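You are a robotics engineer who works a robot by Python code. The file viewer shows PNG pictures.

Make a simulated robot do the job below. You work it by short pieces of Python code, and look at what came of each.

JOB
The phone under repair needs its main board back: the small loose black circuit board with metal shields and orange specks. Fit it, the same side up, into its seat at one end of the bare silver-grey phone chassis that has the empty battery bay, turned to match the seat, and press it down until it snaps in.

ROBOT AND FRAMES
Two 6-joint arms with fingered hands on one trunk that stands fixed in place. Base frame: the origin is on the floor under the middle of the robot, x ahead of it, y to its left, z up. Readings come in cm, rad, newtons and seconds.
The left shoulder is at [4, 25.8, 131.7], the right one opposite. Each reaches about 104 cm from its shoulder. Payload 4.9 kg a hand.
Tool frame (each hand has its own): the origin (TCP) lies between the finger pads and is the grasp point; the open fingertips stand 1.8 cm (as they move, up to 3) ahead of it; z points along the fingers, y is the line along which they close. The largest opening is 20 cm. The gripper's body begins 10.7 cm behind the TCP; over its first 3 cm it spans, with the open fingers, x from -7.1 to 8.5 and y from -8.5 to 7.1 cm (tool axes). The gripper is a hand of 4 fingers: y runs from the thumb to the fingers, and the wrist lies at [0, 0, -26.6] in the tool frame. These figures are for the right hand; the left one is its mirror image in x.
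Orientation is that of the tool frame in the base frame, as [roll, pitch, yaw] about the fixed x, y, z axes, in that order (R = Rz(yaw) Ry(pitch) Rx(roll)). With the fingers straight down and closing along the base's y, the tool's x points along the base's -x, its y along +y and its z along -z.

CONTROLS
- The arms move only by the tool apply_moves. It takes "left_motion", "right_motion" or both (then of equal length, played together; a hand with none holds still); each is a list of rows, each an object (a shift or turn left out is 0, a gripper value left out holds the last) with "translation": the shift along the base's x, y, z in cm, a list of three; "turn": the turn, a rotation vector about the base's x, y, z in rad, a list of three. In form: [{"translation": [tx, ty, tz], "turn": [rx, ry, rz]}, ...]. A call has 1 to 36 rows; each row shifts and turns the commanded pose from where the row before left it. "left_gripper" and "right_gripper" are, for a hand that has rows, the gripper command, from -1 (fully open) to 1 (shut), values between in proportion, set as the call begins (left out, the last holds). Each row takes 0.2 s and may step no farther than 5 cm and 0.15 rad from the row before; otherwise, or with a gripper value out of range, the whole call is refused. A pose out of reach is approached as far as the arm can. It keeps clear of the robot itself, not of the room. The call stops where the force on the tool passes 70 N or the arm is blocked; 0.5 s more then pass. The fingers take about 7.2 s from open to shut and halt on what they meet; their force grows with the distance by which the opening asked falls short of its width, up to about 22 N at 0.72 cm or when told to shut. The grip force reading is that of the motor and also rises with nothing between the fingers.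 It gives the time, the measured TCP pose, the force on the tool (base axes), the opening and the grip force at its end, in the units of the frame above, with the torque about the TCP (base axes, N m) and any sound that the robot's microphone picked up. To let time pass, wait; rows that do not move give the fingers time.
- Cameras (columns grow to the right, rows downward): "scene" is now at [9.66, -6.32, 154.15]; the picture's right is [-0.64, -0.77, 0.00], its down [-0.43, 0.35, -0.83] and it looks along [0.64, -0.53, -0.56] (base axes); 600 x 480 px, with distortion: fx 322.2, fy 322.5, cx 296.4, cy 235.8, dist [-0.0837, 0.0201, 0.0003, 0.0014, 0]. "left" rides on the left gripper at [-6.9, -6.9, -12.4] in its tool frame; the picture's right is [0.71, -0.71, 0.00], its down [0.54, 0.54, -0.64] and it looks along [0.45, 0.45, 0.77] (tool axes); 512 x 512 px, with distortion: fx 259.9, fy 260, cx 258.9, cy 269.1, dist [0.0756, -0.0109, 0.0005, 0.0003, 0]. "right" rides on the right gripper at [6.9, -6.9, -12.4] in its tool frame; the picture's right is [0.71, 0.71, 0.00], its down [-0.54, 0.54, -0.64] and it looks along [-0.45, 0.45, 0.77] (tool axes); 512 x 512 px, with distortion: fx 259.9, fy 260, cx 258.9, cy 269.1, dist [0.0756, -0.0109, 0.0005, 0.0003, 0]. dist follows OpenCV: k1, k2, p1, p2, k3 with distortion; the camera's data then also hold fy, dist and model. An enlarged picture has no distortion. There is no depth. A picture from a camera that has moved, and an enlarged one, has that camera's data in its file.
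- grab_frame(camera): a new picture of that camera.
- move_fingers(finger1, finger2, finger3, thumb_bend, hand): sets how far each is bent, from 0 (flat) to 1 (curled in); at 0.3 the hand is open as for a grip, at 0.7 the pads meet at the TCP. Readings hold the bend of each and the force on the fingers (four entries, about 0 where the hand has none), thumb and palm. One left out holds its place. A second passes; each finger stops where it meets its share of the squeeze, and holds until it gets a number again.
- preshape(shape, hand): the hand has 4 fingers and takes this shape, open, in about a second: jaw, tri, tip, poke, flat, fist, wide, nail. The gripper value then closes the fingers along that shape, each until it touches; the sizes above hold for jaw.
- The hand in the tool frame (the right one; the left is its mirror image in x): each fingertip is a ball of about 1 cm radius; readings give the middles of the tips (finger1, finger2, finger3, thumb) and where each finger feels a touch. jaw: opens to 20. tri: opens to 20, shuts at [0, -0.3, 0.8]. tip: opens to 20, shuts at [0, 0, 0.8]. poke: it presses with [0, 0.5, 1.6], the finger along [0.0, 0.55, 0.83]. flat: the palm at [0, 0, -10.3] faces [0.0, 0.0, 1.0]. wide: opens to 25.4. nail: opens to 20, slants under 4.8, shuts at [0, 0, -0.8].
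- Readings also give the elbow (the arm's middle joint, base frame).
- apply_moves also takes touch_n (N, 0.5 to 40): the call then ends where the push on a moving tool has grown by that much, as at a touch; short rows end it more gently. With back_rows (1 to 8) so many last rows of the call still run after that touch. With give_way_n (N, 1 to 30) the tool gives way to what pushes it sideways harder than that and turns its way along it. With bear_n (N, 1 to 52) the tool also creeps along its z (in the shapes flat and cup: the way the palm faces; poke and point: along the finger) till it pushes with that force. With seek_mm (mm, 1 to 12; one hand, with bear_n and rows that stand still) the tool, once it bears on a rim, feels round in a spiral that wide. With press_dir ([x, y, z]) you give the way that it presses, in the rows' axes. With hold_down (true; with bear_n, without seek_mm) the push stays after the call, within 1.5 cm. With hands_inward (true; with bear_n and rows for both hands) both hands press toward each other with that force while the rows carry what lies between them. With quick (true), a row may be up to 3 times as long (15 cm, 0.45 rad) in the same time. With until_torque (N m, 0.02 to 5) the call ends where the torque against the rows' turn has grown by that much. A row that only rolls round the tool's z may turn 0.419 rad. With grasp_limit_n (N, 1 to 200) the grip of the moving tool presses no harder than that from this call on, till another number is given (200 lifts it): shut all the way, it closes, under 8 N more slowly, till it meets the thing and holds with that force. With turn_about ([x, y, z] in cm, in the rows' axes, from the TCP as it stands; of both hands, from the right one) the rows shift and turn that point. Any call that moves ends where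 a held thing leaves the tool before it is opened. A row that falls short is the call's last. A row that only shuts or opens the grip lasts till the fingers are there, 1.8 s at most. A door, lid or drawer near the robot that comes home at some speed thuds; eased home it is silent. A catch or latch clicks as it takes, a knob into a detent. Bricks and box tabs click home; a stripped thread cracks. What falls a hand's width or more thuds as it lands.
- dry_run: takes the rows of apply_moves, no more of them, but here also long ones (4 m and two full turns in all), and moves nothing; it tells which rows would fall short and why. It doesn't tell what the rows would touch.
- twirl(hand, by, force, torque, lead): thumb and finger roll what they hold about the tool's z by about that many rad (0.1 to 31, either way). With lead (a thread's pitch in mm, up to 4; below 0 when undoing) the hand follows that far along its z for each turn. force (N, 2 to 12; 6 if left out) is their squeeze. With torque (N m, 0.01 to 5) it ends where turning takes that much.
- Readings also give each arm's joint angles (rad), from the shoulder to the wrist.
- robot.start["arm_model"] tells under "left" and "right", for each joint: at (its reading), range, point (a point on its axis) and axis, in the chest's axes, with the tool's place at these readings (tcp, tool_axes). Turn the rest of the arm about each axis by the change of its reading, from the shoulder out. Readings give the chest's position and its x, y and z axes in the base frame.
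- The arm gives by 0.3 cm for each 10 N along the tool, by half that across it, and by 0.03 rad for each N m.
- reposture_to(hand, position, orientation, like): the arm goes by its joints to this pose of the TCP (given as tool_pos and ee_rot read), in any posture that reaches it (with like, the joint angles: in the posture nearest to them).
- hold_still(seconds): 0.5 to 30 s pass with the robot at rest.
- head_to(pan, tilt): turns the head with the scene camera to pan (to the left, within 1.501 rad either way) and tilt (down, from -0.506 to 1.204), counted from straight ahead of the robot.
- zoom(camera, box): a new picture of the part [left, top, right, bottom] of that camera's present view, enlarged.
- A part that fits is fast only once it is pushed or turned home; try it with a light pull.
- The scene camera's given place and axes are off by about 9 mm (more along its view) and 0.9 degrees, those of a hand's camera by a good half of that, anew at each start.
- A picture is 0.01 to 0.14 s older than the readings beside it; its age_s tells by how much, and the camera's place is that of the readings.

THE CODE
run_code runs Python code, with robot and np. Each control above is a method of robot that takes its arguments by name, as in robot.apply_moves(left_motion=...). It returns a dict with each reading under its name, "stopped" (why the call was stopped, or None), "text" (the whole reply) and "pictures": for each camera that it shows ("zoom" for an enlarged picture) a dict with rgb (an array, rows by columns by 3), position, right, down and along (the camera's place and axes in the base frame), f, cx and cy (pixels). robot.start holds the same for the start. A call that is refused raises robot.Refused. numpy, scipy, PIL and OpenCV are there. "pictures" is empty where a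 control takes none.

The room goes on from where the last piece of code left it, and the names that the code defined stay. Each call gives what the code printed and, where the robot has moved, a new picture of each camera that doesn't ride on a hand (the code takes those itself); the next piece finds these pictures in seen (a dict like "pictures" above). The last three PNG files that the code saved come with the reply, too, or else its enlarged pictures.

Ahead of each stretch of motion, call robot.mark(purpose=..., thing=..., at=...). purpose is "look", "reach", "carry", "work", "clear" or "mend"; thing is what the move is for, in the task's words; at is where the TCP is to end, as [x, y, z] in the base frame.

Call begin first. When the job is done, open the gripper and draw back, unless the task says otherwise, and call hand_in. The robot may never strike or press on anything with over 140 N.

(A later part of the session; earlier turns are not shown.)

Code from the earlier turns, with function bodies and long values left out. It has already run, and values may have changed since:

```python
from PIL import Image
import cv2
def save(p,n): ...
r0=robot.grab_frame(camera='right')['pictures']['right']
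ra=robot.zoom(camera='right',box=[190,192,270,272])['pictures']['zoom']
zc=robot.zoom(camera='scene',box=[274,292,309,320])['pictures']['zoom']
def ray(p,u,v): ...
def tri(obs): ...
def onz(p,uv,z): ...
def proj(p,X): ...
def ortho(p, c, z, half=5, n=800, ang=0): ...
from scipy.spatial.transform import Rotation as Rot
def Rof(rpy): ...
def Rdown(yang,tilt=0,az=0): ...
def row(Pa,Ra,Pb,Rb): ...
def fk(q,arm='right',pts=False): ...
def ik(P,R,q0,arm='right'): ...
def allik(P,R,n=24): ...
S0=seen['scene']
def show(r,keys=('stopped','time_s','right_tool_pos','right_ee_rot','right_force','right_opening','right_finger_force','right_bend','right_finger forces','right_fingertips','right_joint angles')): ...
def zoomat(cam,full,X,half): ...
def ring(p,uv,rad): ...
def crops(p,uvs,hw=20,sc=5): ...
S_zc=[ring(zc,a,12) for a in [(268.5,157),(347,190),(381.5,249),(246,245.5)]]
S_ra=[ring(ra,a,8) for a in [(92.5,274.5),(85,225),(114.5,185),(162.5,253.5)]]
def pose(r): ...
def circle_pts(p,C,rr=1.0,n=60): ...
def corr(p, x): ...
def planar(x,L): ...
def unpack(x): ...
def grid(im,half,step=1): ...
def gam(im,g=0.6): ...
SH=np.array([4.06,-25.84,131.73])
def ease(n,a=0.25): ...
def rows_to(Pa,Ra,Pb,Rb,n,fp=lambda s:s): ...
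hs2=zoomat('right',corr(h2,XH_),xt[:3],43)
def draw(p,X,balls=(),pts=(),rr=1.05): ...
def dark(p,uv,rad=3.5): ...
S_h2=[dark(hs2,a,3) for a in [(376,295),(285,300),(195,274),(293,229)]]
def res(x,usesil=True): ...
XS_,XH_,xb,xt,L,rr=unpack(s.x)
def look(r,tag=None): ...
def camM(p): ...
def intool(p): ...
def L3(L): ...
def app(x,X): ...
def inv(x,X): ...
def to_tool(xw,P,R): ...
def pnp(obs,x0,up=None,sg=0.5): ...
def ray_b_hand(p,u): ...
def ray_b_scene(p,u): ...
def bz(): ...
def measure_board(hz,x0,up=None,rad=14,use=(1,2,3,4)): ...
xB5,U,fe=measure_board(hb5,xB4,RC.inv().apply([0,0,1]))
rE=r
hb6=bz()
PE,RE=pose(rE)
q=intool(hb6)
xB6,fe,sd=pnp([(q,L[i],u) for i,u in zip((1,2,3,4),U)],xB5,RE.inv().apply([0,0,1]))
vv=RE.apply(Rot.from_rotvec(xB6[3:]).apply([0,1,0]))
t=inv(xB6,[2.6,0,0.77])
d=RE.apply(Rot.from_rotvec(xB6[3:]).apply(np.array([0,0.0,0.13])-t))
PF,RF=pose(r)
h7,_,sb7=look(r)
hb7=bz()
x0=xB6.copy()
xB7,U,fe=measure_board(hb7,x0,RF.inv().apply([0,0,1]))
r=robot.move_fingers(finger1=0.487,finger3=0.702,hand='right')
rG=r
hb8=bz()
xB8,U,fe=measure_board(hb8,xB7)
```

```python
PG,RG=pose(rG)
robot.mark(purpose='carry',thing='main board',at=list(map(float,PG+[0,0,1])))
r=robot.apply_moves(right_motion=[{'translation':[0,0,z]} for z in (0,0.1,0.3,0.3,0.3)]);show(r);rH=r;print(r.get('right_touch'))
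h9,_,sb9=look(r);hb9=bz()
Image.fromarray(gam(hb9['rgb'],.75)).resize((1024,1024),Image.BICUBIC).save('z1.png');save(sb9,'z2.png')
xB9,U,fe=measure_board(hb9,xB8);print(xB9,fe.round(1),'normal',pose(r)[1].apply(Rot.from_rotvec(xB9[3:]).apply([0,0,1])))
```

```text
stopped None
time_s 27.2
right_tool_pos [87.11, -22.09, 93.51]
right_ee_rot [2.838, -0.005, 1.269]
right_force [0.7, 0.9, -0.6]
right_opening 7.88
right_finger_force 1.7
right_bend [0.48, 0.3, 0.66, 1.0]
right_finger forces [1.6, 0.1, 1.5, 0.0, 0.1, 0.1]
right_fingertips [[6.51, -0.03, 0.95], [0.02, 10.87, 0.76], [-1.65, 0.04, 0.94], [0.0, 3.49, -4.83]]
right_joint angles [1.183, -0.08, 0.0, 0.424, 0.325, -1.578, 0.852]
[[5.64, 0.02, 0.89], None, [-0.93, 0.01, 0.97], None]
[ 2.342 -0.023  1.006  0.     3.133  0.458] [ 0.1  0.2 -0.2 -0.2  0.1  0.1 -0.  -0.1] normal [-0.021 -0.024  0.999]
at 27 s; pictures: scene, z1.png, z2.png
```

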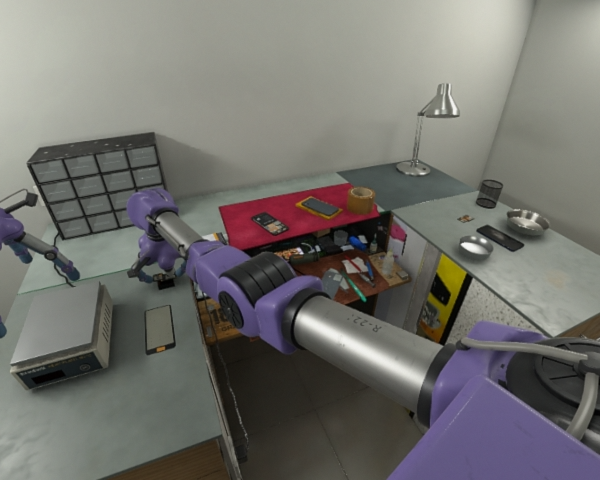

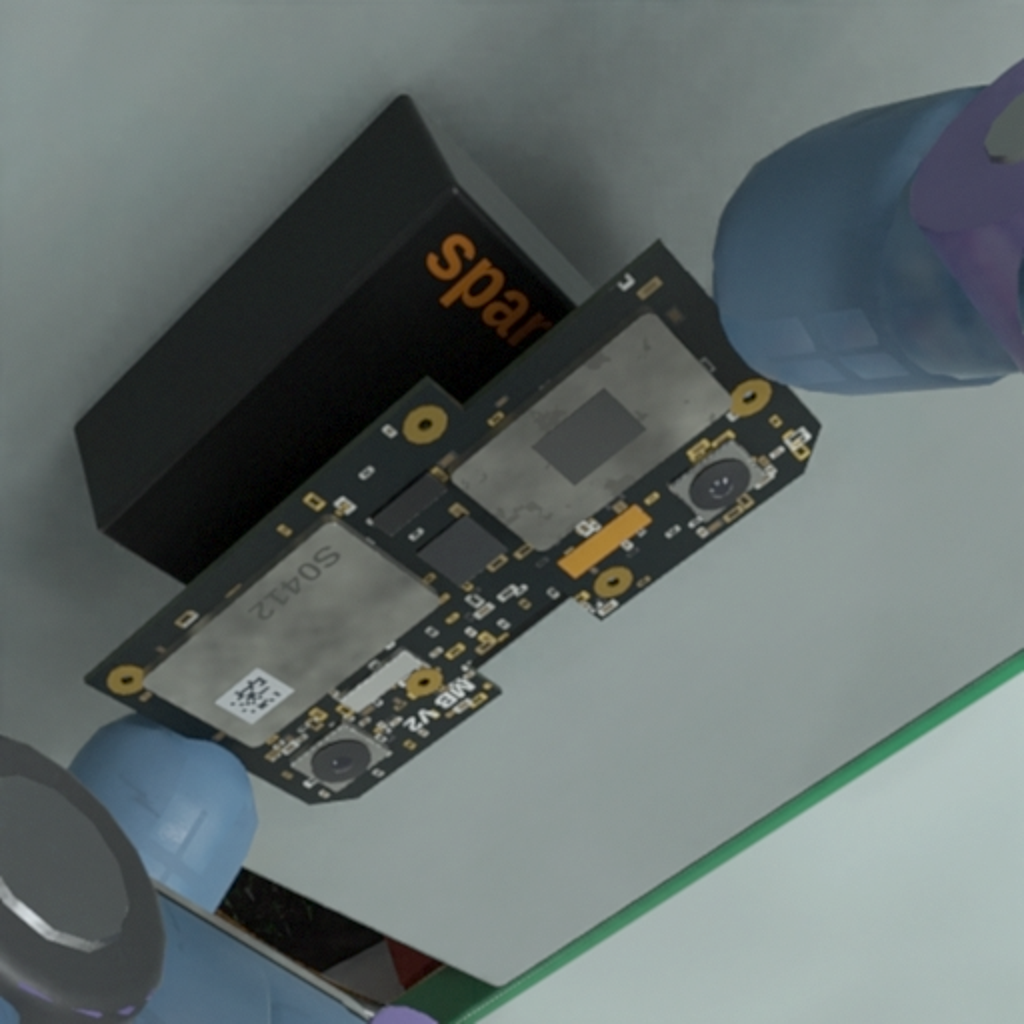

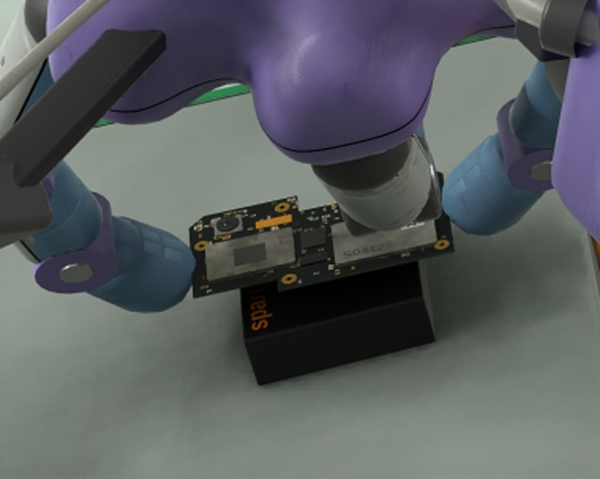

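```python
Sc=corr(S0,XS_)
for n,uv,z in [('counter edge',(186,262),90),('counter edge',(220,436),90),('redmat',(231,252),90),('redmat',(310,233),90),('meter',(191,250),92),('meter',(220,243),92)]: print(n,onz(Sc,uv,z))
print('redmat corner',tri([(Sc,(231,252)),(corr(r0,XH_),(226,343))]))
PH,RH=pose(rH)
def tool_for(xBt,xw,off):
    Rw=Rot.from_euler('z',xw[3]-np.pi/2);R=Rw*Rot.from_rotvec(xBt[3:]).inv()
    return planar(xw,[off])[0]-R.apply(xBt[:3]),R
Ps,Rs=tool_for(xB9,xt,[0,0,4.0]);Pe,_=tool_for(xB9,xt,[0,0,1.2]);print(Ps,Rs.as_euler('xyz'),np.linalg.norm(Pe+Rs.apply([0,0,-26.6])-SH))
def bez(C,s):
    C=[np.array(c,float) for c in C]
    while len(C)>1: C=[(1-s)*a+s*b for a,b in zip(C,C[1:])]
    return C[0]
C=[PH,PH+[-1,0,8],[78,-36,101],[Ps[0],Ps[1],96],Ps+[0,0,9],Ps]
ss=np.linspace(0,1,400);pts=np.array([bez(C,s) for s in ss]);al=np.r_[0,np.cumsum(np.linalg.norm(np.diff(pts,axis=0),axis=1))]
n=22;e=ease(n,0.3);W=[bez(C,np.interp(k*al[-1],al,ss)) for k in e]
w=(Rs*RH.inv()).as_rotvec();sm=lambda t:(lambda u:u*u*(3-2*u))(np.clip(t,0,1))
k=[sm((a-0.02)/0.85) for a in e]
rows=[{'translation':list(map(float,W[i+1]-W[i])),'turn':list(map(float,w*(k[i+1]-k[i])))} for i in range(n)]
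q=np.array(rH['right_joint angles'])
for i in range(0,n+1,2):
    R=Rot.from_rotvec(w*k[i])*RH;q,er=ik(W[i],R,q);print(W[i].round(1),'f2',(W[i]+R.apply([0,11,0.8])).round(1),'cam',(W[i]+R.apply([6.9,-6.9,-12.4])).round(1),q.round(2),round(er,2))
print(max(np.linalg.norm(x['turn']) for x in rows),max(np.linalg.norm(x['translation']) for x in rows))
print(robot.dry_run(right_motion=rows+[{'translation':[0,0,-3.0]}])['text'])
```

```text
counter edge [ 93.751 -28.422  90.   ]
counter edge [ 39.968 -11.39   90.   ]
redmat [ 89.194 -42.37   90.   ]
redmat [ 81.051 -70.06   90.   ]
meter [ 96.012 -31.566  92.   ]
meter [ 93.46  -40.861  92.   ]
redmat corner (array([ 90.261, -42.871,  89.097]), [np.float64(0.03540815481288539), np.float64(0.035408154812902576)])
[ 69.552 -54.107  75.655] [ 2.851  0.024 -0.047] 77.20861377424754
[ 87.1 -22.1  93.5] f2 [ 97.4 -25.3  96. ] cam [ 79.3 -12.5 103.3] [ 1.18 -0.08  0.    0.43  0.33 -1.58  0.85] 0.0
[ 86.7 -22.4  95.3] f2 [ 97.  -25.6  97.8] cam [ 78.9 -12.8 105.1] [ 1.14 -0.08  0.    0.54  0.37 -1.68  0.88] 0.0
[ 85.1 -24.6  97.6] f2 [ 95.3 -28.2 100.1] cam [ 77.7 -14.8 107.4] [ 1.07 -0.05  0.    0.75  0.45 -1.85  0.96] 0.0
[ 82.4 -29.2  98.7] f2 [ 92.  -34.1 101.2] cam [ 76.4 -18.5 108.6] [ 0.98 -0.    0.    0.94  0.54 -2.02  1.12] 0.0
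[ 79.5 -34.5  98.4] f2 [ 87.8 -41.4 100.9] cam [ 76.  -22.7 108.3] [ 0.91  0.06  0.    1.05  0.6  -2.14  1.35] 0.0
[ 76.7 -39.8  97.1] f2 [ 83.  -48.5  99.5] cam [ 76.5 -27.4 106.9] [ 0.87  0.13  0.    1.09  0.64 -2.22  1.6 ] 0.0
[ 74.2 -44.7  94.7] f2 [ 77.9 -54.8  97.1] cam [ 77.2 -32.8 104.5] [ 0.84  0.2   0.    1.07  0.67 -2.24  1.84] 0.0
[ 72.  -49.1  91.2] f2 [ 73.4 -59.8  93.6] cam [ 77.7 -38.2 101. ] [ 0.82  0.26  0.    1.    0.67 -2.2   2.  ] 0.0
[ 70.4 -52.4  86.4] f2 [ 70.3 -63.2  88.8] cam [ 77.6 -42.4  96.1] [ 0.8   0.3   0.    0.89  0.62 -2.07  2.06] 0.0
[ 69.7 -53.8  81.1] f2 [ 69.2 -64.6  83.5] cam [ 77.3 -44.   90.9] [ 0.8   0.3   0.    0.76  0.53 -1.89  2.  ] 0.0
[ 69.6 -54.1  77.5] f2 [ 69.1 -64.9  79.9] cam [ 77.2 -44.3  87.2] [ 0.82  0.29  0.    0.63  0.44 -1.74  1.95] 0.0
[ 69.6 -54.1  75.7] f2 [ 69.1 -64.9  78. ] cam [ 77.2 -44.3  85.4] [ 0.85  0.29  0.    0.54  0.4  -1.66  1.92] 0.0
0.1339419771163225 3.033103685870002
every row is in reach
right fingertips at the last pose, as now bent (base frame): [[76.0, -54.7, 71.7], [69.2, -64.8, 75.2], [67.8, -54.3, 71.9], [69.6, -56.1, 78.5]]
at 27 s; pictures: scene
```

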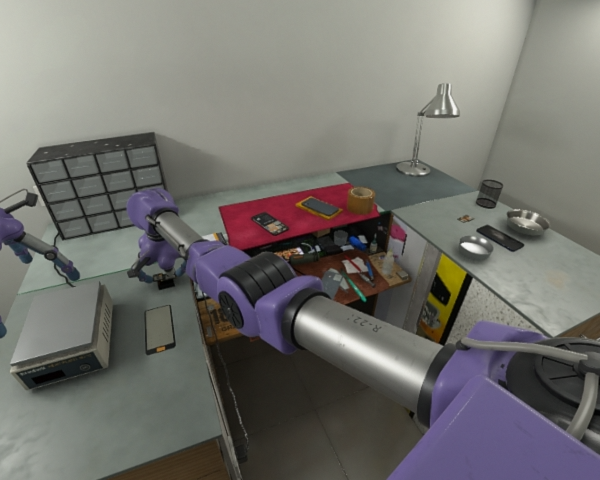

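```python
eu=Rs.as_euler('xyz');eu[1]=0.008;Rs=Rof(eu)
w=(Rs*RH.inv()).as_rotvec()
rows=[{'translation':list(map(float,W[i+1]-W[i])),'turn':list(map(float,w*(k[i+1]-k[i])))} for i in range(n)]
robot.mark(purpose='carry',thing='main board',at=list(map(float,Ps)))
r=robot.apply_moves(right_motion=rows);show(r);rI=r;print(r.get('right_touch'))
PI,RI=pose(r)
h10=robot.grab_frame(camera='right')['pictures']['right'];save(h10,'z1.png');hb10=bz()
hs10=zoomat('right',corr(h10,XH_),xt[:3],70)
Image.fromarray(draw(hs10,XH_,(),planar(xt,L))).resize((1024,1024),Image.BICUBIC).save('z2.png')
xB10,U,fe=measure_board(hb10,xB9);print(xB10,fe.round(1),'normal',RI.apply(Rot.from_rotvec(xB10[3:]).apply([0,0,1])))
```

```text
stopped None
time_s 31.8
right_tool_pos [69.56, -54.08, 75.78]
right_ee_rot [2.846, 0.015, -0.046]
right_force [0.2, -0.5, -0.3]
right_opening 7.85
right_finger_force 1.5
right_bend [0.48, 0.3, 0.66, 0.99]
right_finger forces [1.5, 0.1, 1.5, 0.0, 0.0, 0.1]
right_fingertips [[6.51, -0.03, 0.95], [0.02, 10.87, 0.76], [-1.65, 0.04, 0.94], [0.0, 3.49, -4.83]]
right_joint angles [0.829, 0.288, 0.0, 0.579, 0.405, -1.67, 1.923]
[[5.7, 0.02, 0.92], None, [-0.92, 0.0, 1.03], None]
[ 2.342 -0.028  1.002  0.     3.135  0.461] [ 0.1 -0.  -0.2  0.   0.1  0.  -0.  -0. ] normal [-0.012  0.004  1.   ]
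at 32 s; pictures: scene, z1.png, z2.png
```

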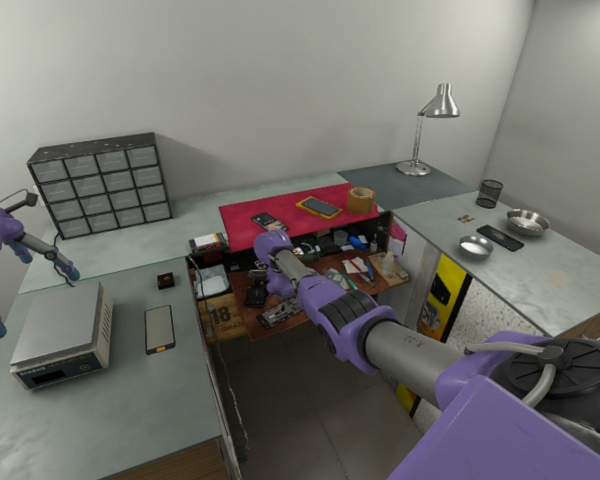

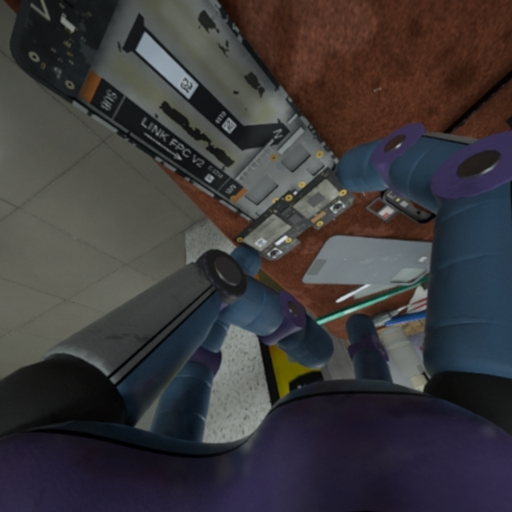

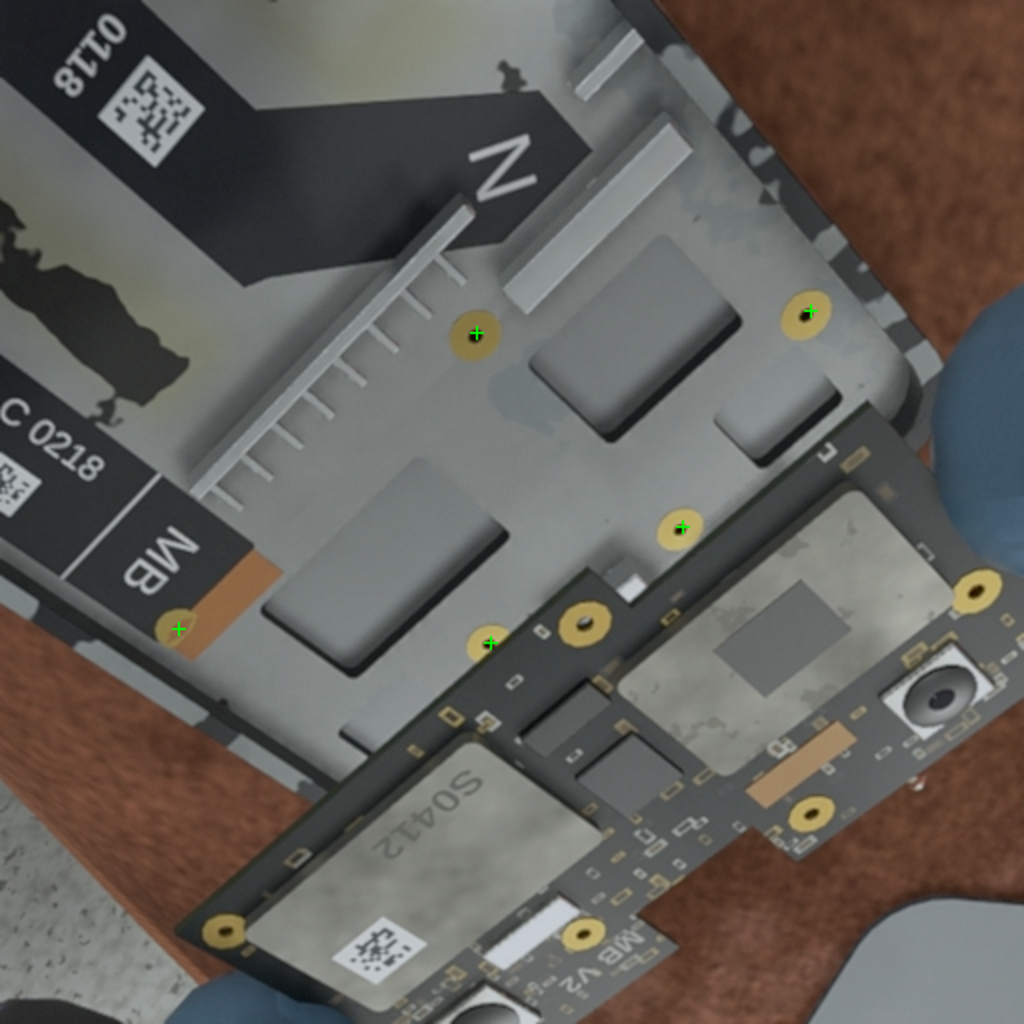

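```python
q=intool(hs10)
U=[dark(hs10,np.array(a)/2,5) for a in [(806,315),(680,529),(490,645),(474,335)]]
xS10,fe,sd=pnp([(q,L[i],u) for i,u in zip((0,1,2,4),U)],to_tool(xt,PI,RI),None,0.2);print(xS10,fe.round(1),sd,'normal',RI.apply(Rot.from_rotvec(xS10[3:]).apply([0,0,1])))
xS10,fe,sd=pnp([(q,L[i],u) for i,u in zip((0,1,2,4),U)],xS10,RI.inv().apply([0,0,1]),0.2);print(xS10,fe.round(1),sd)
def rel(xS,xBt):
    return inv(xS,xBt[:3]),(Rot.from_rotvec(xS[3:]).inv()*Rot.from_rotvec(xBt[3:])).as_rotvec()
print('board in seat frame',rel(xS10,xB10))
def ortho_l(q,x,c,half,n,z=0):
    g=(np.arange(n)-n/2)*2*half/n
    X=np.stack([c[0]+g[None,:]+0*g[:,None],c[1]-g[:,None]+0*g[None,:],z+np.zeros((n,n))],-1).reshape(-1,3)
    v=(app(x,X)-q['position']).reshape(n,n,3);zz=v@q['along']
    return cv2.remap(q['rgb'],(q['cx']+q['f']*(v@q['right'])/zz).astype(np.float32),(q['cy']+q['f']*(v@q['down'])/zz).astype(np.float32),cv2.INTER_CUBIC)
hw10=robot.zoom(camera='right',box=[170,70,350,250])['pictures']['zoom']
ref=ortho_l(intool(hw10),xS10,[0,-2],5,1000);Image.fromarray(grid(ref,5)).save('z1.png')
sw=zoomat('scene',Sc,xt[:3]+[0,0,2],30);save(sw,'z2.png')
Image.fromarray(grid(ortho_l(intool(hb10),xB10,[0,0],5,1000),5)[200:800]).save('z3.png')
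```

```text
[ 2.371 -0.969  5.237 -0.009 -3.121 -0.431] [-2.5 -2.6  4.5  4.  -3.3 -2.6  1.3  1.2] [0.004 0.008 0.024 0.002 0.003 0.005] normal [0.026 0.02  0.999]
[ 2.38  -0.991  5.177 -0.011 -3.108 -0.446] [ 0.3 -2.1  4.5  2.4 -5.1 -4.9  0.1  4.2  4.8 -3.3 -1. ] [0.004 0.007 0.021 0.002 0.002 0.003]
board in seat frame (array([ 0.033, -0.25 ,  4.277]), array([-0.007,  0.026, -0.003]))
at 32 s; pictures: z1.png, z2.png, z3.png
```

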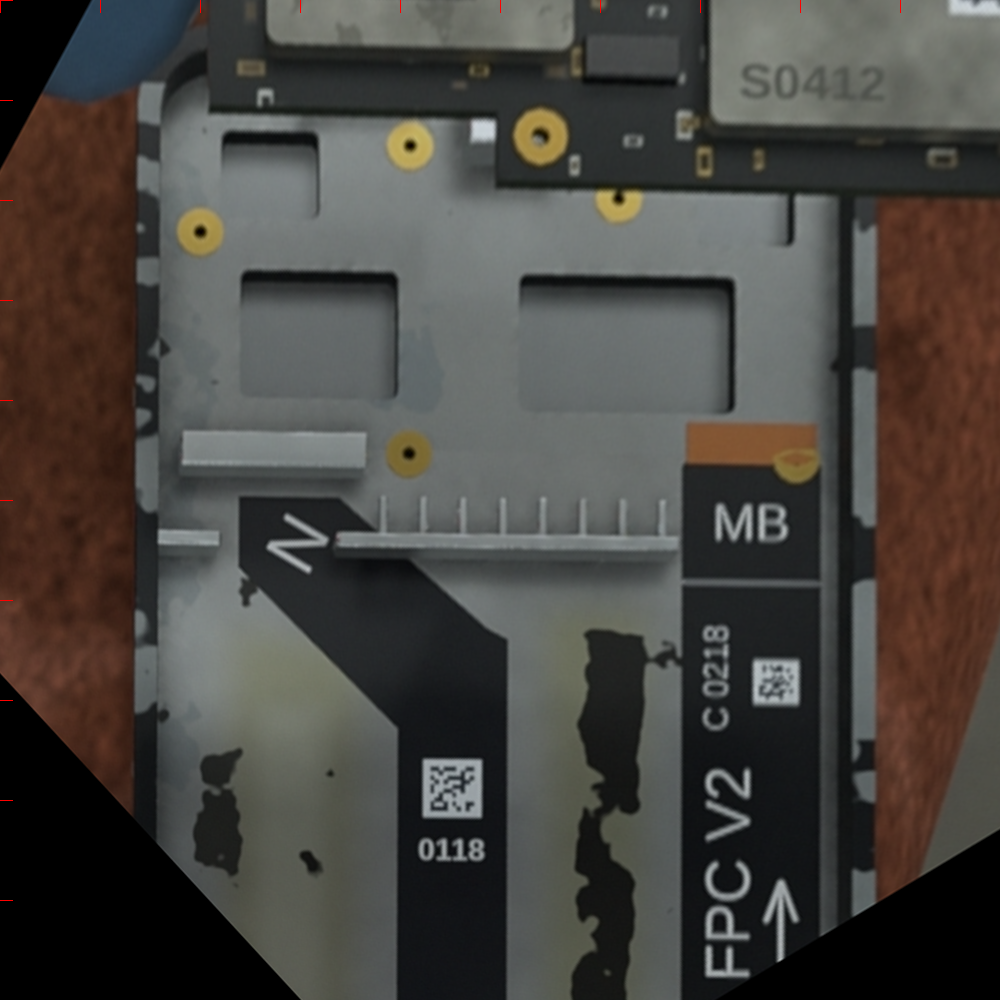

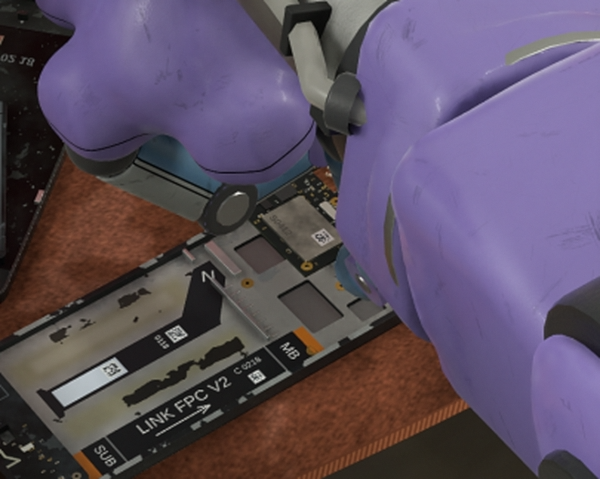

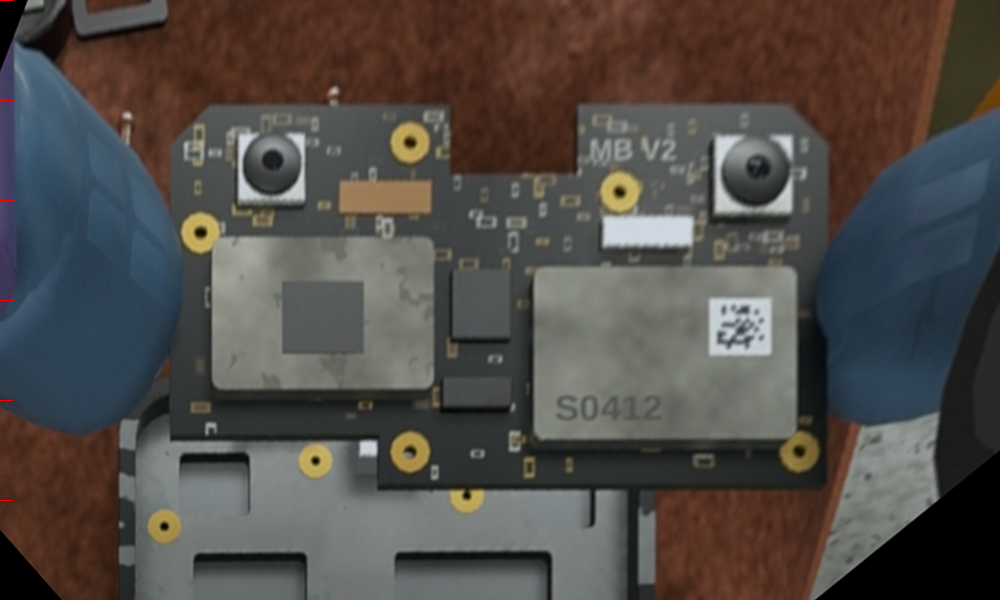

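```python
xtw=np.r_[xt[:3],0,0,xt[3]-np.pi/2]
def match(qa,xa,qb,xb_,c,z,half=0.45,sr=0.4):
    A=cv2.cvtColor(ortho_l(qa,xa,c,half,int(half*200),z),cv2.COLOR_RGB2GRAY).astype(np.float32)
    B=cv2.cvtColor(ortho_l(qb,xb_,c,half+sr,int(round((half+sr)*200)),z),cv2.COLOR_RGB2GRAY).astype(np.float32)
    A=cv2.GaussianBlur(A,(0,0),1.5);B=cv2.GaussianBlur(B,(0,0),1.5)
    M=cv2.matchTemplate(B,A,cv2.TM_CCOEFF_NORMED);_,mx,_,(a,b)=cv2.minMaxLoc(M)
    if 0<a<M.shape[1]-1 and 0<b<M.shape[0]-1:
        da=(M[b,a-1]-M[b,a+1])/(2*(M[b,a-1]-2*M[b,a]+M[b,a+1]));db=(M[b-1,a]-M[b+1,a])/(2*(M[b-1,a]-2*M[b,a]+M[b+1,a]))
    else: da=db=0;mx=0
    X=[c[0]+(a+da)/100-sr,c[1]-(b+db)/100+sr,z]
    return proj(qb,app(xb_,X)[0]),mx
Ur=[dark(hs10,np.array(a)/2,rd) for a,rd in [((806,315),5),((680,529),5),((489,644),3.6),((474,335),5)]]
FE=[(-0.5,-4.9),(2.75,-3.85),(2.5,-2.25),(-0.5,-5.5),(-2.8,-4.9),(1.3,-3.55),(-2.5,-2.85)]
views=[corr(ra,XH_),corr(zc,XS_),corr(hs2,XH_)]
# remove each far view's small common offset using the rings
for vq,Uv in zip(views,(S_ra,S_zc,S_h2)):
    m=np.mean([proj(vq,a)-u for a,u in zip(planar(xt,L[[0,1,2,4]]),Uv)],0);vq['cx']-=m[0];vq['cy']-=m[1]
qw=intool(hw10);FX=[]
for c in FE:
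    ms=[match(qw,xS10,vq,xtw,c,0) for vq in views]
    X,er=tri([(vq,m[0]) for vq,m in zip(views,ms)]);FX.append(inv(xtw,X));print(c,FX[-1],np.round(er,3),[round(m[1],2) for m in ms])
obs=[(q,L[i],u) for i,u in zip((0,1,2,4),Ur)]+[(qw,X,proj(qw,app(xS10,c)[0])) for X,c in zip(FX,FE)]
for up in (None,RI.inv().apply([0,0,1])):
    x,fe,sd=pnp(obs,xS10,up,0.4);print(x,fe.round(1),sd,'normal',RI.apply(Rot.from_rotvec(x[3:]).apply([0,0,1])));print(rel(x,xB10))
xSref=xS10.copy();xS10b=x
print(rel(pnp(obs[:4],x,RI.inv().apply([0,0,1]),0.3)[0],xB10))
```

```text
(-0.5, -4.9) [-0.48  -4.889 -0.005] [0.004 0.008 0.005] [0.97, 0.98, 0.99]
(2.75, -3.85) [ 2.781 -3.8   -0.003] [0.003 0.008 0.005] [0.98, 0.95, 1.0]
(2.5, -2.25) [ 2.528 -2.189 -0.008] [0.001 0.005 0.004] [0.94, 0.96, 0.98]
(-0.5, -5.5) [-0.478 -5.491 -0.005] [0.005 0.01  0.006] [0.95, 0.96, 0.99]
(-2.8, -4.9) [-2.777 -4.903 -0.018] [0.006 0.01  0.006] [0.98, 0.98, 0.99]
(1.3, -3.55) [ 1.33  -3.506 -0.019] [0.004 0.007 0.004] [0.99, 0.99, 1.0]
(-2.5, -2.85) [-2.482 -2.863 -0.004] [0.004 0.007 0.005] [0.95, 0.97, 0.95]
[ 2.383 -1.014  5.176 -0.001 -3.097 -0.452] [ 0.7  0.2  0.4  0.2 -1.5 -0.9 -0.2  0.4  0.  -0.4  0.5  0.3  0.8  0.6 -0.1 -0.5  0.1 -0.1  0.4  0.5 -0.9 -0.1] [0.005 0.006 0.017 0.001 0.003 0.004] normal [0.003 0.006 1.   ]
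(array([-0.012, -0.248,  4.282]), array([-0.002,  0.015,  0.002]))
[ 2.386 -1.019  5.166 -0.    -3.094 -0.456] [ 1.   0.1  0.3 -0.1 -1.7 -1.4 -0.1  0.4 -0.  -0.1  0.1  0.3  0.5  0.5 -0.2 -0.3  0.4  0.   0.2  0.6 -0.6  0.1  0.4 -1.  -0.3] [0.004 0.005 0.016 0.001 0.002 0.003] normal [0.001 0.003 1.   ]
(array([-0.015, -0.252,  4.273]), array([0.001, 0.013, 0.002]))
(array([-0.01 , -0.263,  4.282]), array([0.   , 0.015, 0.001]))
at 32 s; pictures: none, as the robot has not moved
```

```python
d=RI.apply(Rot.from_rotvec(xS10b[3:]).apply(np.array([0,0,1.45])-rel(xS10b,xB10)[0]));print(d)
robot.mark(purpose='carry',thing='main board',at=list(map(float,PI+d)))
r=robot.apply_moves(right_motion=rows_to(PI,RI,PI+d,RI,7),touch_n=2.5);show(r);rJ=r;print(r.get('right_touch'))
# floor marks in the refined seat frame
def floor_pt(c):
    o,dd=ray(qw,*proj(qw,app(xSref,c)[0]));o2=inv(xS10b,o);d2=inv(xS10b,o+dd)-o2;return o2-d2*o2[2]/d2[2]
FE2=FE+[(2.5,-5.4)];FX2=[floor_pt(c) for c in FE2]
def measure_seat(r,x0):
    P,R=pose(r);h=robot.grab_frame(camera='right')['pictures']['right']
    hw=zoomat('right',intool(h),app(x0,[0,-3.6])[0],105);qq=intool(hw);x=x0
    for it in range(2):
        ms=[match(qw,xSref,qq,x,c,0,sr=0.6 if it==0 else 0.2) for c in FE2]
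        obs=[(qq,X,m[0]) for X,m in zip(FX2,ms) if m[1]>0.8]
        x,fe,sd=pnp(obs,x,R.inv().apply([0,0,1]),0.3)
    print('seat fit',len(obs),np.abs(fe).max().round(1))
    return x,hw
def guess(xS,ra_,rb_):
    Pa,Ra=pose(ra_);Pb,Rb=pose(rb_)
    return np.r_[Rb.inv().apply(Pa+Ra.apply(xS[:3])-Pb),(Rb.inv()*Ra*Rot.from_rotvec(xS[3:])).as_rotvec()]
xS11,hw11=measure_seat(r,guess(xS10b,rI,r));hb11=bz();xB11,U,fe=measure_board(hb11,xB10);print(xB11,fe.round(1));print(rel(xS11,xB11))
im=hb11['rgb'].copy()
for a in L[[3,4]]:
    u=proj(intool(hb11),app(xS11,a)[0]);cv2.drawMarker(im,(int(round(u[0])),int(round(u[1]))),(0,255,0),cv2.MARKER_CROSS,6,1)
Image.fromarray(im).resize((1024,1024),Image.BICUBIC).save('z1.png')
sw=zoomat('scene',Sc,xt[:3]+[0,0,1],22);save(sw,'z2.png')
```

```text
[-0.031 -0.26  -2.822]
stopped None
time_s 33.7
right_tool_pos [69.5, -54.44, 72.84]
right_ee_rot [2.847, 0.01, -0.043]
right_force [0.5, -0.1, 0.1]
right_opening 7.85
right_finger_force 1.5
right_bend [0.48, 0.3, 0.66, 0.99]
right_finger forces [1.5, 0.0, 1.4, 0.0, 0.0, 0.1]
right_fingertips [[6.51, -0.03, 0.95], [0.02, 10.87, 0.76], [-1.65, 0.04, 0.94], [0.0, 3.49, -4.83]]
right_joint angles [0.894, 0.281, 0.0, 0.391, 0.314, -1.504, 1.869]
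[[5.66, -0.07, 0.97], None, [-0.83, -0.02, 1.05], None]
seat fit 8 1.2
[ 2.342 -0.028  1.     0.     3.135  0.462] [ 0.2 -0.  -0.2  0.   0.1 -0.  -0.  -0. ]
(array([0.039, 0.031, 1.427]), array([0.001, 0.016, 0.004]))
at 34 s; pictures: scene, z1.png, z2.png
```

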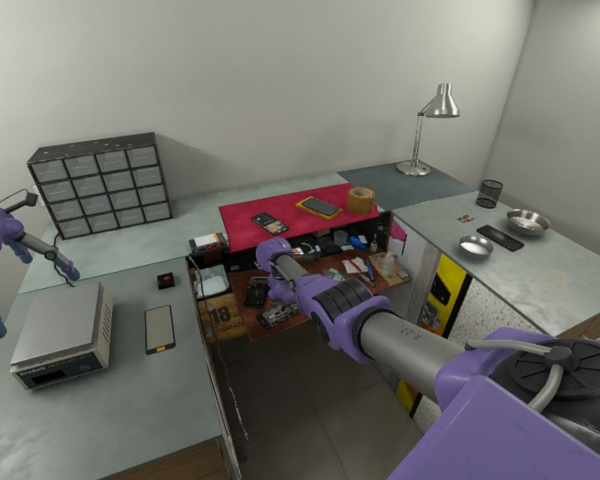

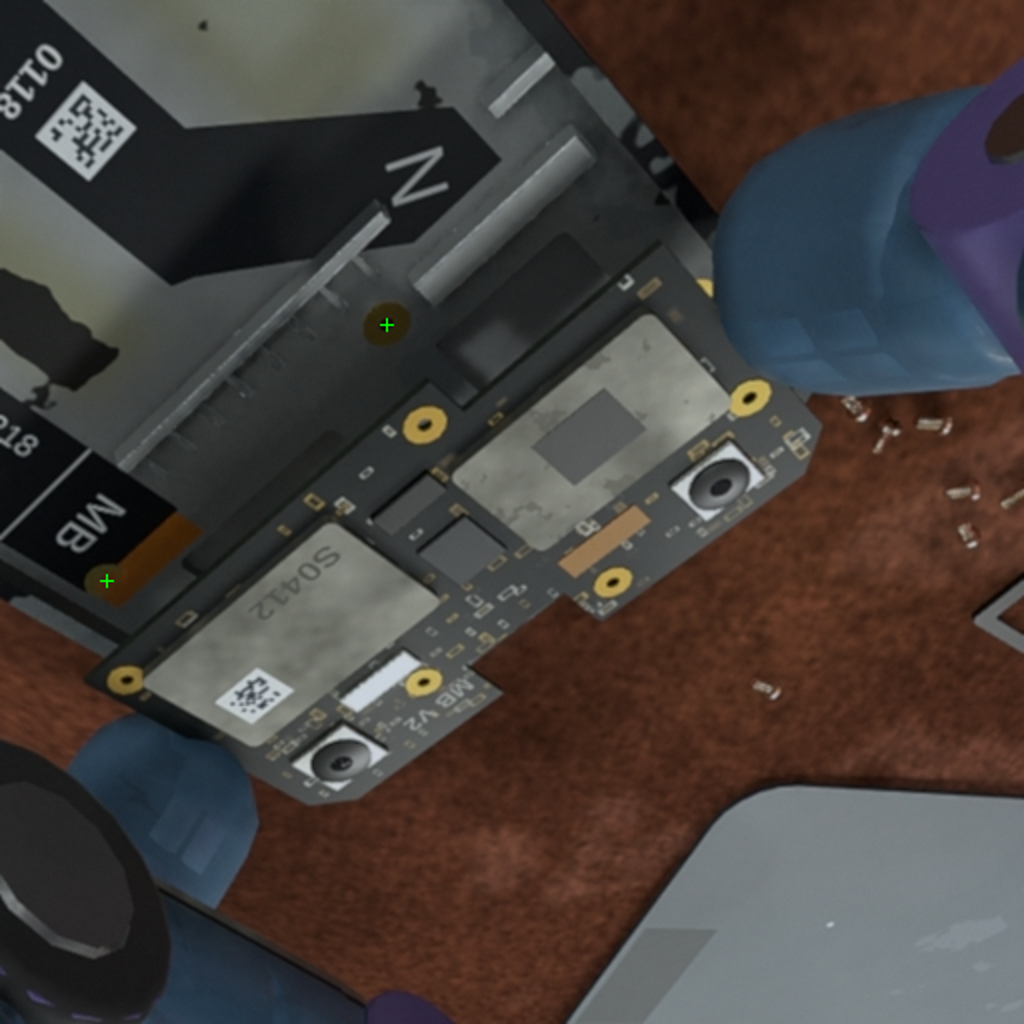

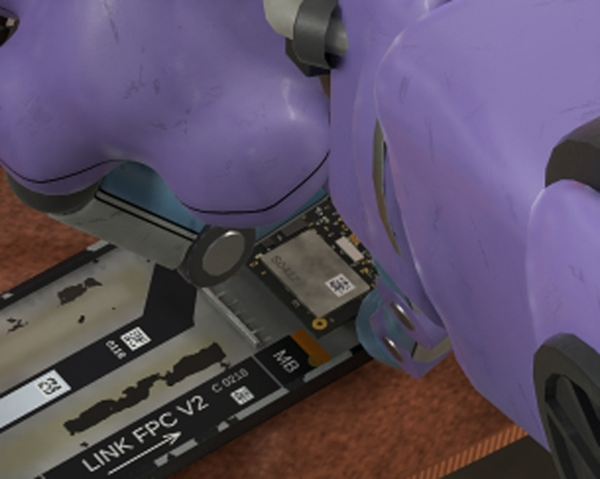

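```python
PJ,RJ=pose(rJ)
def seat_shift(v): return planar(xt,[v])[0]-xt[:3]
d=seat_shift([-0.04,0,-0.2])
robot.mark(purpose='carry',thing='main board',at=list(map(float,PJ+d)))
r=robot.apply_moves(right_motion=[{'translation':list(map(float,d*k))} for k in (0.5,0.5)],touch_n=2.5,grasp_limit_n=2);show(r);rK=r;print(r.get('right_touch'))
xS12,hw12=measure_seat(r,guess(xS11,rJ,r));hb12=bz();xB12,U,fe=measure_board(hb12,xB11);print(xB12,fe.round(1));print(rel(xS12,xB12))
Image.fromarray(hb12['rgb']).resize((1024,1024),Image.BICUBIC).save('z1.png')
```

```text
stopped None
time_s 34.5
right_tool_pos [69.36, -54.44, 72.7]
right_ee_rot [2.849, 0.01, -0.043]
right_force [-0.4, 0.9, 0.2]
right_opening 7.85
right_finger_force 0.9
right_bend [0.48, 0.3, 0.66, 0.99]
right_finger forces [0.8, 0.0, 0.8, 0.0, 0.0, 0.0]
right_fingertips [[6.66, -0.01, 0.87], [0.02, 10.87, 0.76], [-1.92, -0.01, 1.0], [0.05, 3.54, -4.81]]
right_joint angles [0.904, 0.281, 0.0, 0.367, 0.305, -1.485, 1.862]
[[5.73, -0.03, 0.9], None, [-0.89, -0.05, 1.1], None]
seat fit 8 0.3
[ 2.317 -0.03   1.055  0.002  3.149  0.445] [ 0.2 -0.  -0.3  0.   0.1  0.  -0.  -0. ]
(array([0.073, 0.113, 1.154]), array([0.012, 0.027, 0.007]))
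at 35 s; pictures: scene, z1.png
```

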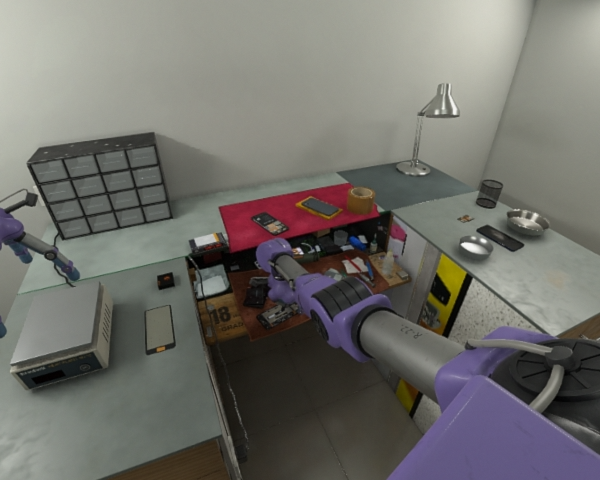

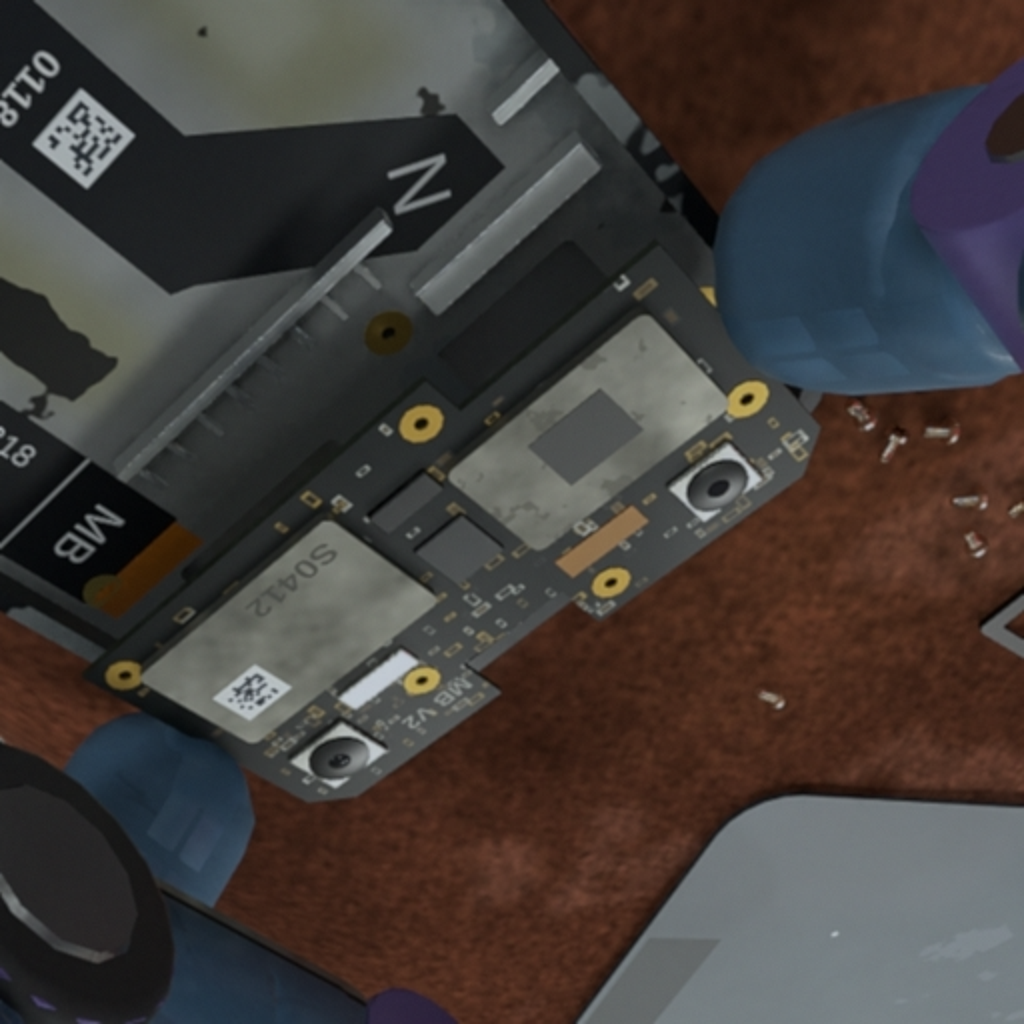

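```python
PK,RK=pose(rK)
d=seat_shift([-0.07,-0.11,0])
robot.mark(purpose='carry',thing='main board',at=list(map(float,PK+d)))
r=robot.apply_moves(right_motion=[{'translation':list(map(float,d))}]);show(r);rL=r;print(r.get('right_touch'))
xS13,hw13=measure_seat(r,xS12);hb13=bz();xB13,U,fe=measure_board(hb13,xB12);print(xB13,fe.round(1));print(rel(xS13,xB13))
Image.fromarray(hb13['rgb']).resize((1024,1024),Image.BICUBIC).save('z1.png')
```

```text
stopped None
time_s 35.2
right_tool_pos [69.57, -54.31, 72.81]
right_ee_rot [2.849, 0.01, -0.043]
right_force [0.6, -0.2, -0.7]
right_opening 7.77
right_finger_force 0.6
right_bend [0.48, 0.3, 0.66, 0.99]
right_finger forces [0.8, 0.0, 0.8, 0.0, 0.0, 0.0]
right_fingertips [[6.66, -0.01, 0.87], [0.02, 10.87, 0.76], [-1.92, -0.01, 1.0], [-0.07, 3.45, -4.78]]
right_joint angles [0.916, 0.278, 0.0, 0.347, 0.297, -1.477, 1.862]
[[5.73, 0.01, 0.93], None, [-0.87, 0.04, 1.16], None]
seat fit 8 0.6
[ 2.317 -0.029  1.056  0.002  3.149  0.444] [ 0.1  0.  -0.2 -0.   0.1  0.  -0.  -0. ]
(array([-0.023, -0.044,  1.139]), array([0.012, 0.027, 0.007]))
at 35 s; pictures: scene, z1.png
```

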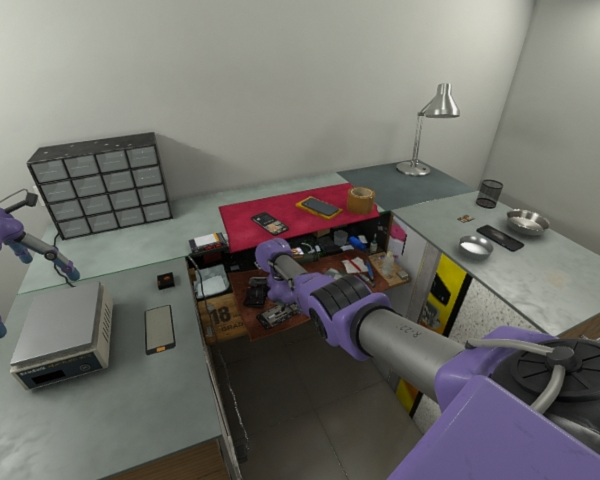

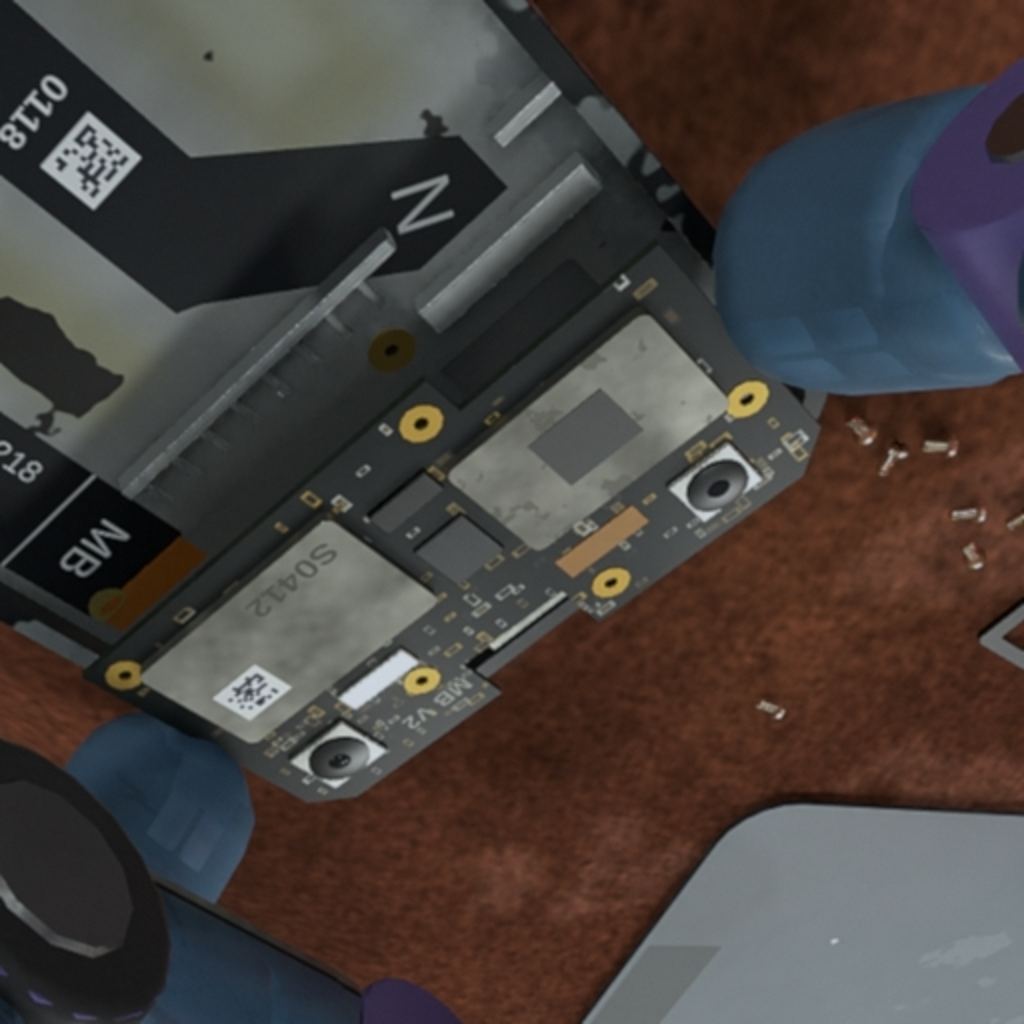

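```python
PL_,RL_=pose(rL)
robot.mark(purpose='carry',thing='main board',at=list(map(float,PL_)))
r=robot.move_fingers(finger1=0.466,finger3=0.657,hand='right');show(r);rM=r;print(r.get('right_touch'),{k:r[k] for k in r if 'sound' in k})
hb14=bz();Image.fromarray(hb14['rgb']).resize((1024,1024),Image.BICUBIC).save('z1.png')
sw=zoomat('scene',Sc,xt[:3]+[0,0,1],22);save(sw,'z2.png')
xS14,hw14=measure_seat(r,xS13)
x0=xS14.copy();x0[:3]=app(xS14,[0,0,0.2])[0]
xB14,U,fe=measure_board(hb14,x0);print(xB14,fe.round(1));print(rel(xS14,xB14))
```

```text
stopped None
time_s 36.4
right_tool_pos [69.57, -54.32, 72.82]
right_ee_rot [2.849, 0.01, -0.043]
right_force [-0.5, -0.7, 0.0]
right_opening 8.1
right_finger_force 0.1
right_bend [0.46, 0.3, 0.65, 0.99]
right_finger forces [0.0, 0.0, 0.1, 0.1, 0.0, 0.0]
right_fingertips [[6.89, -0.01, 0.77], [0.02, 10.87, 0.76], [-2.0, 0.02, 0.92], [-0.04, 3.45, -4.77]]
right_joint angles [0.915, 0.278, 0.0, 0.349, 0.297, -1.477, 1.862]
None {}
seat fit 8 0.2
[ 2.274 -0.203  1.97  -0.012 -3.095 -0.457] [ 0.1 -0.  -0.2  0.1  0.1 -0.  -0.   0. ]
(array([-0.001,  0.026,  0.234]), array([-0.001,  0.001,  0.009]))
at 36 s; pictures: scene, z1.png, z2.png
```

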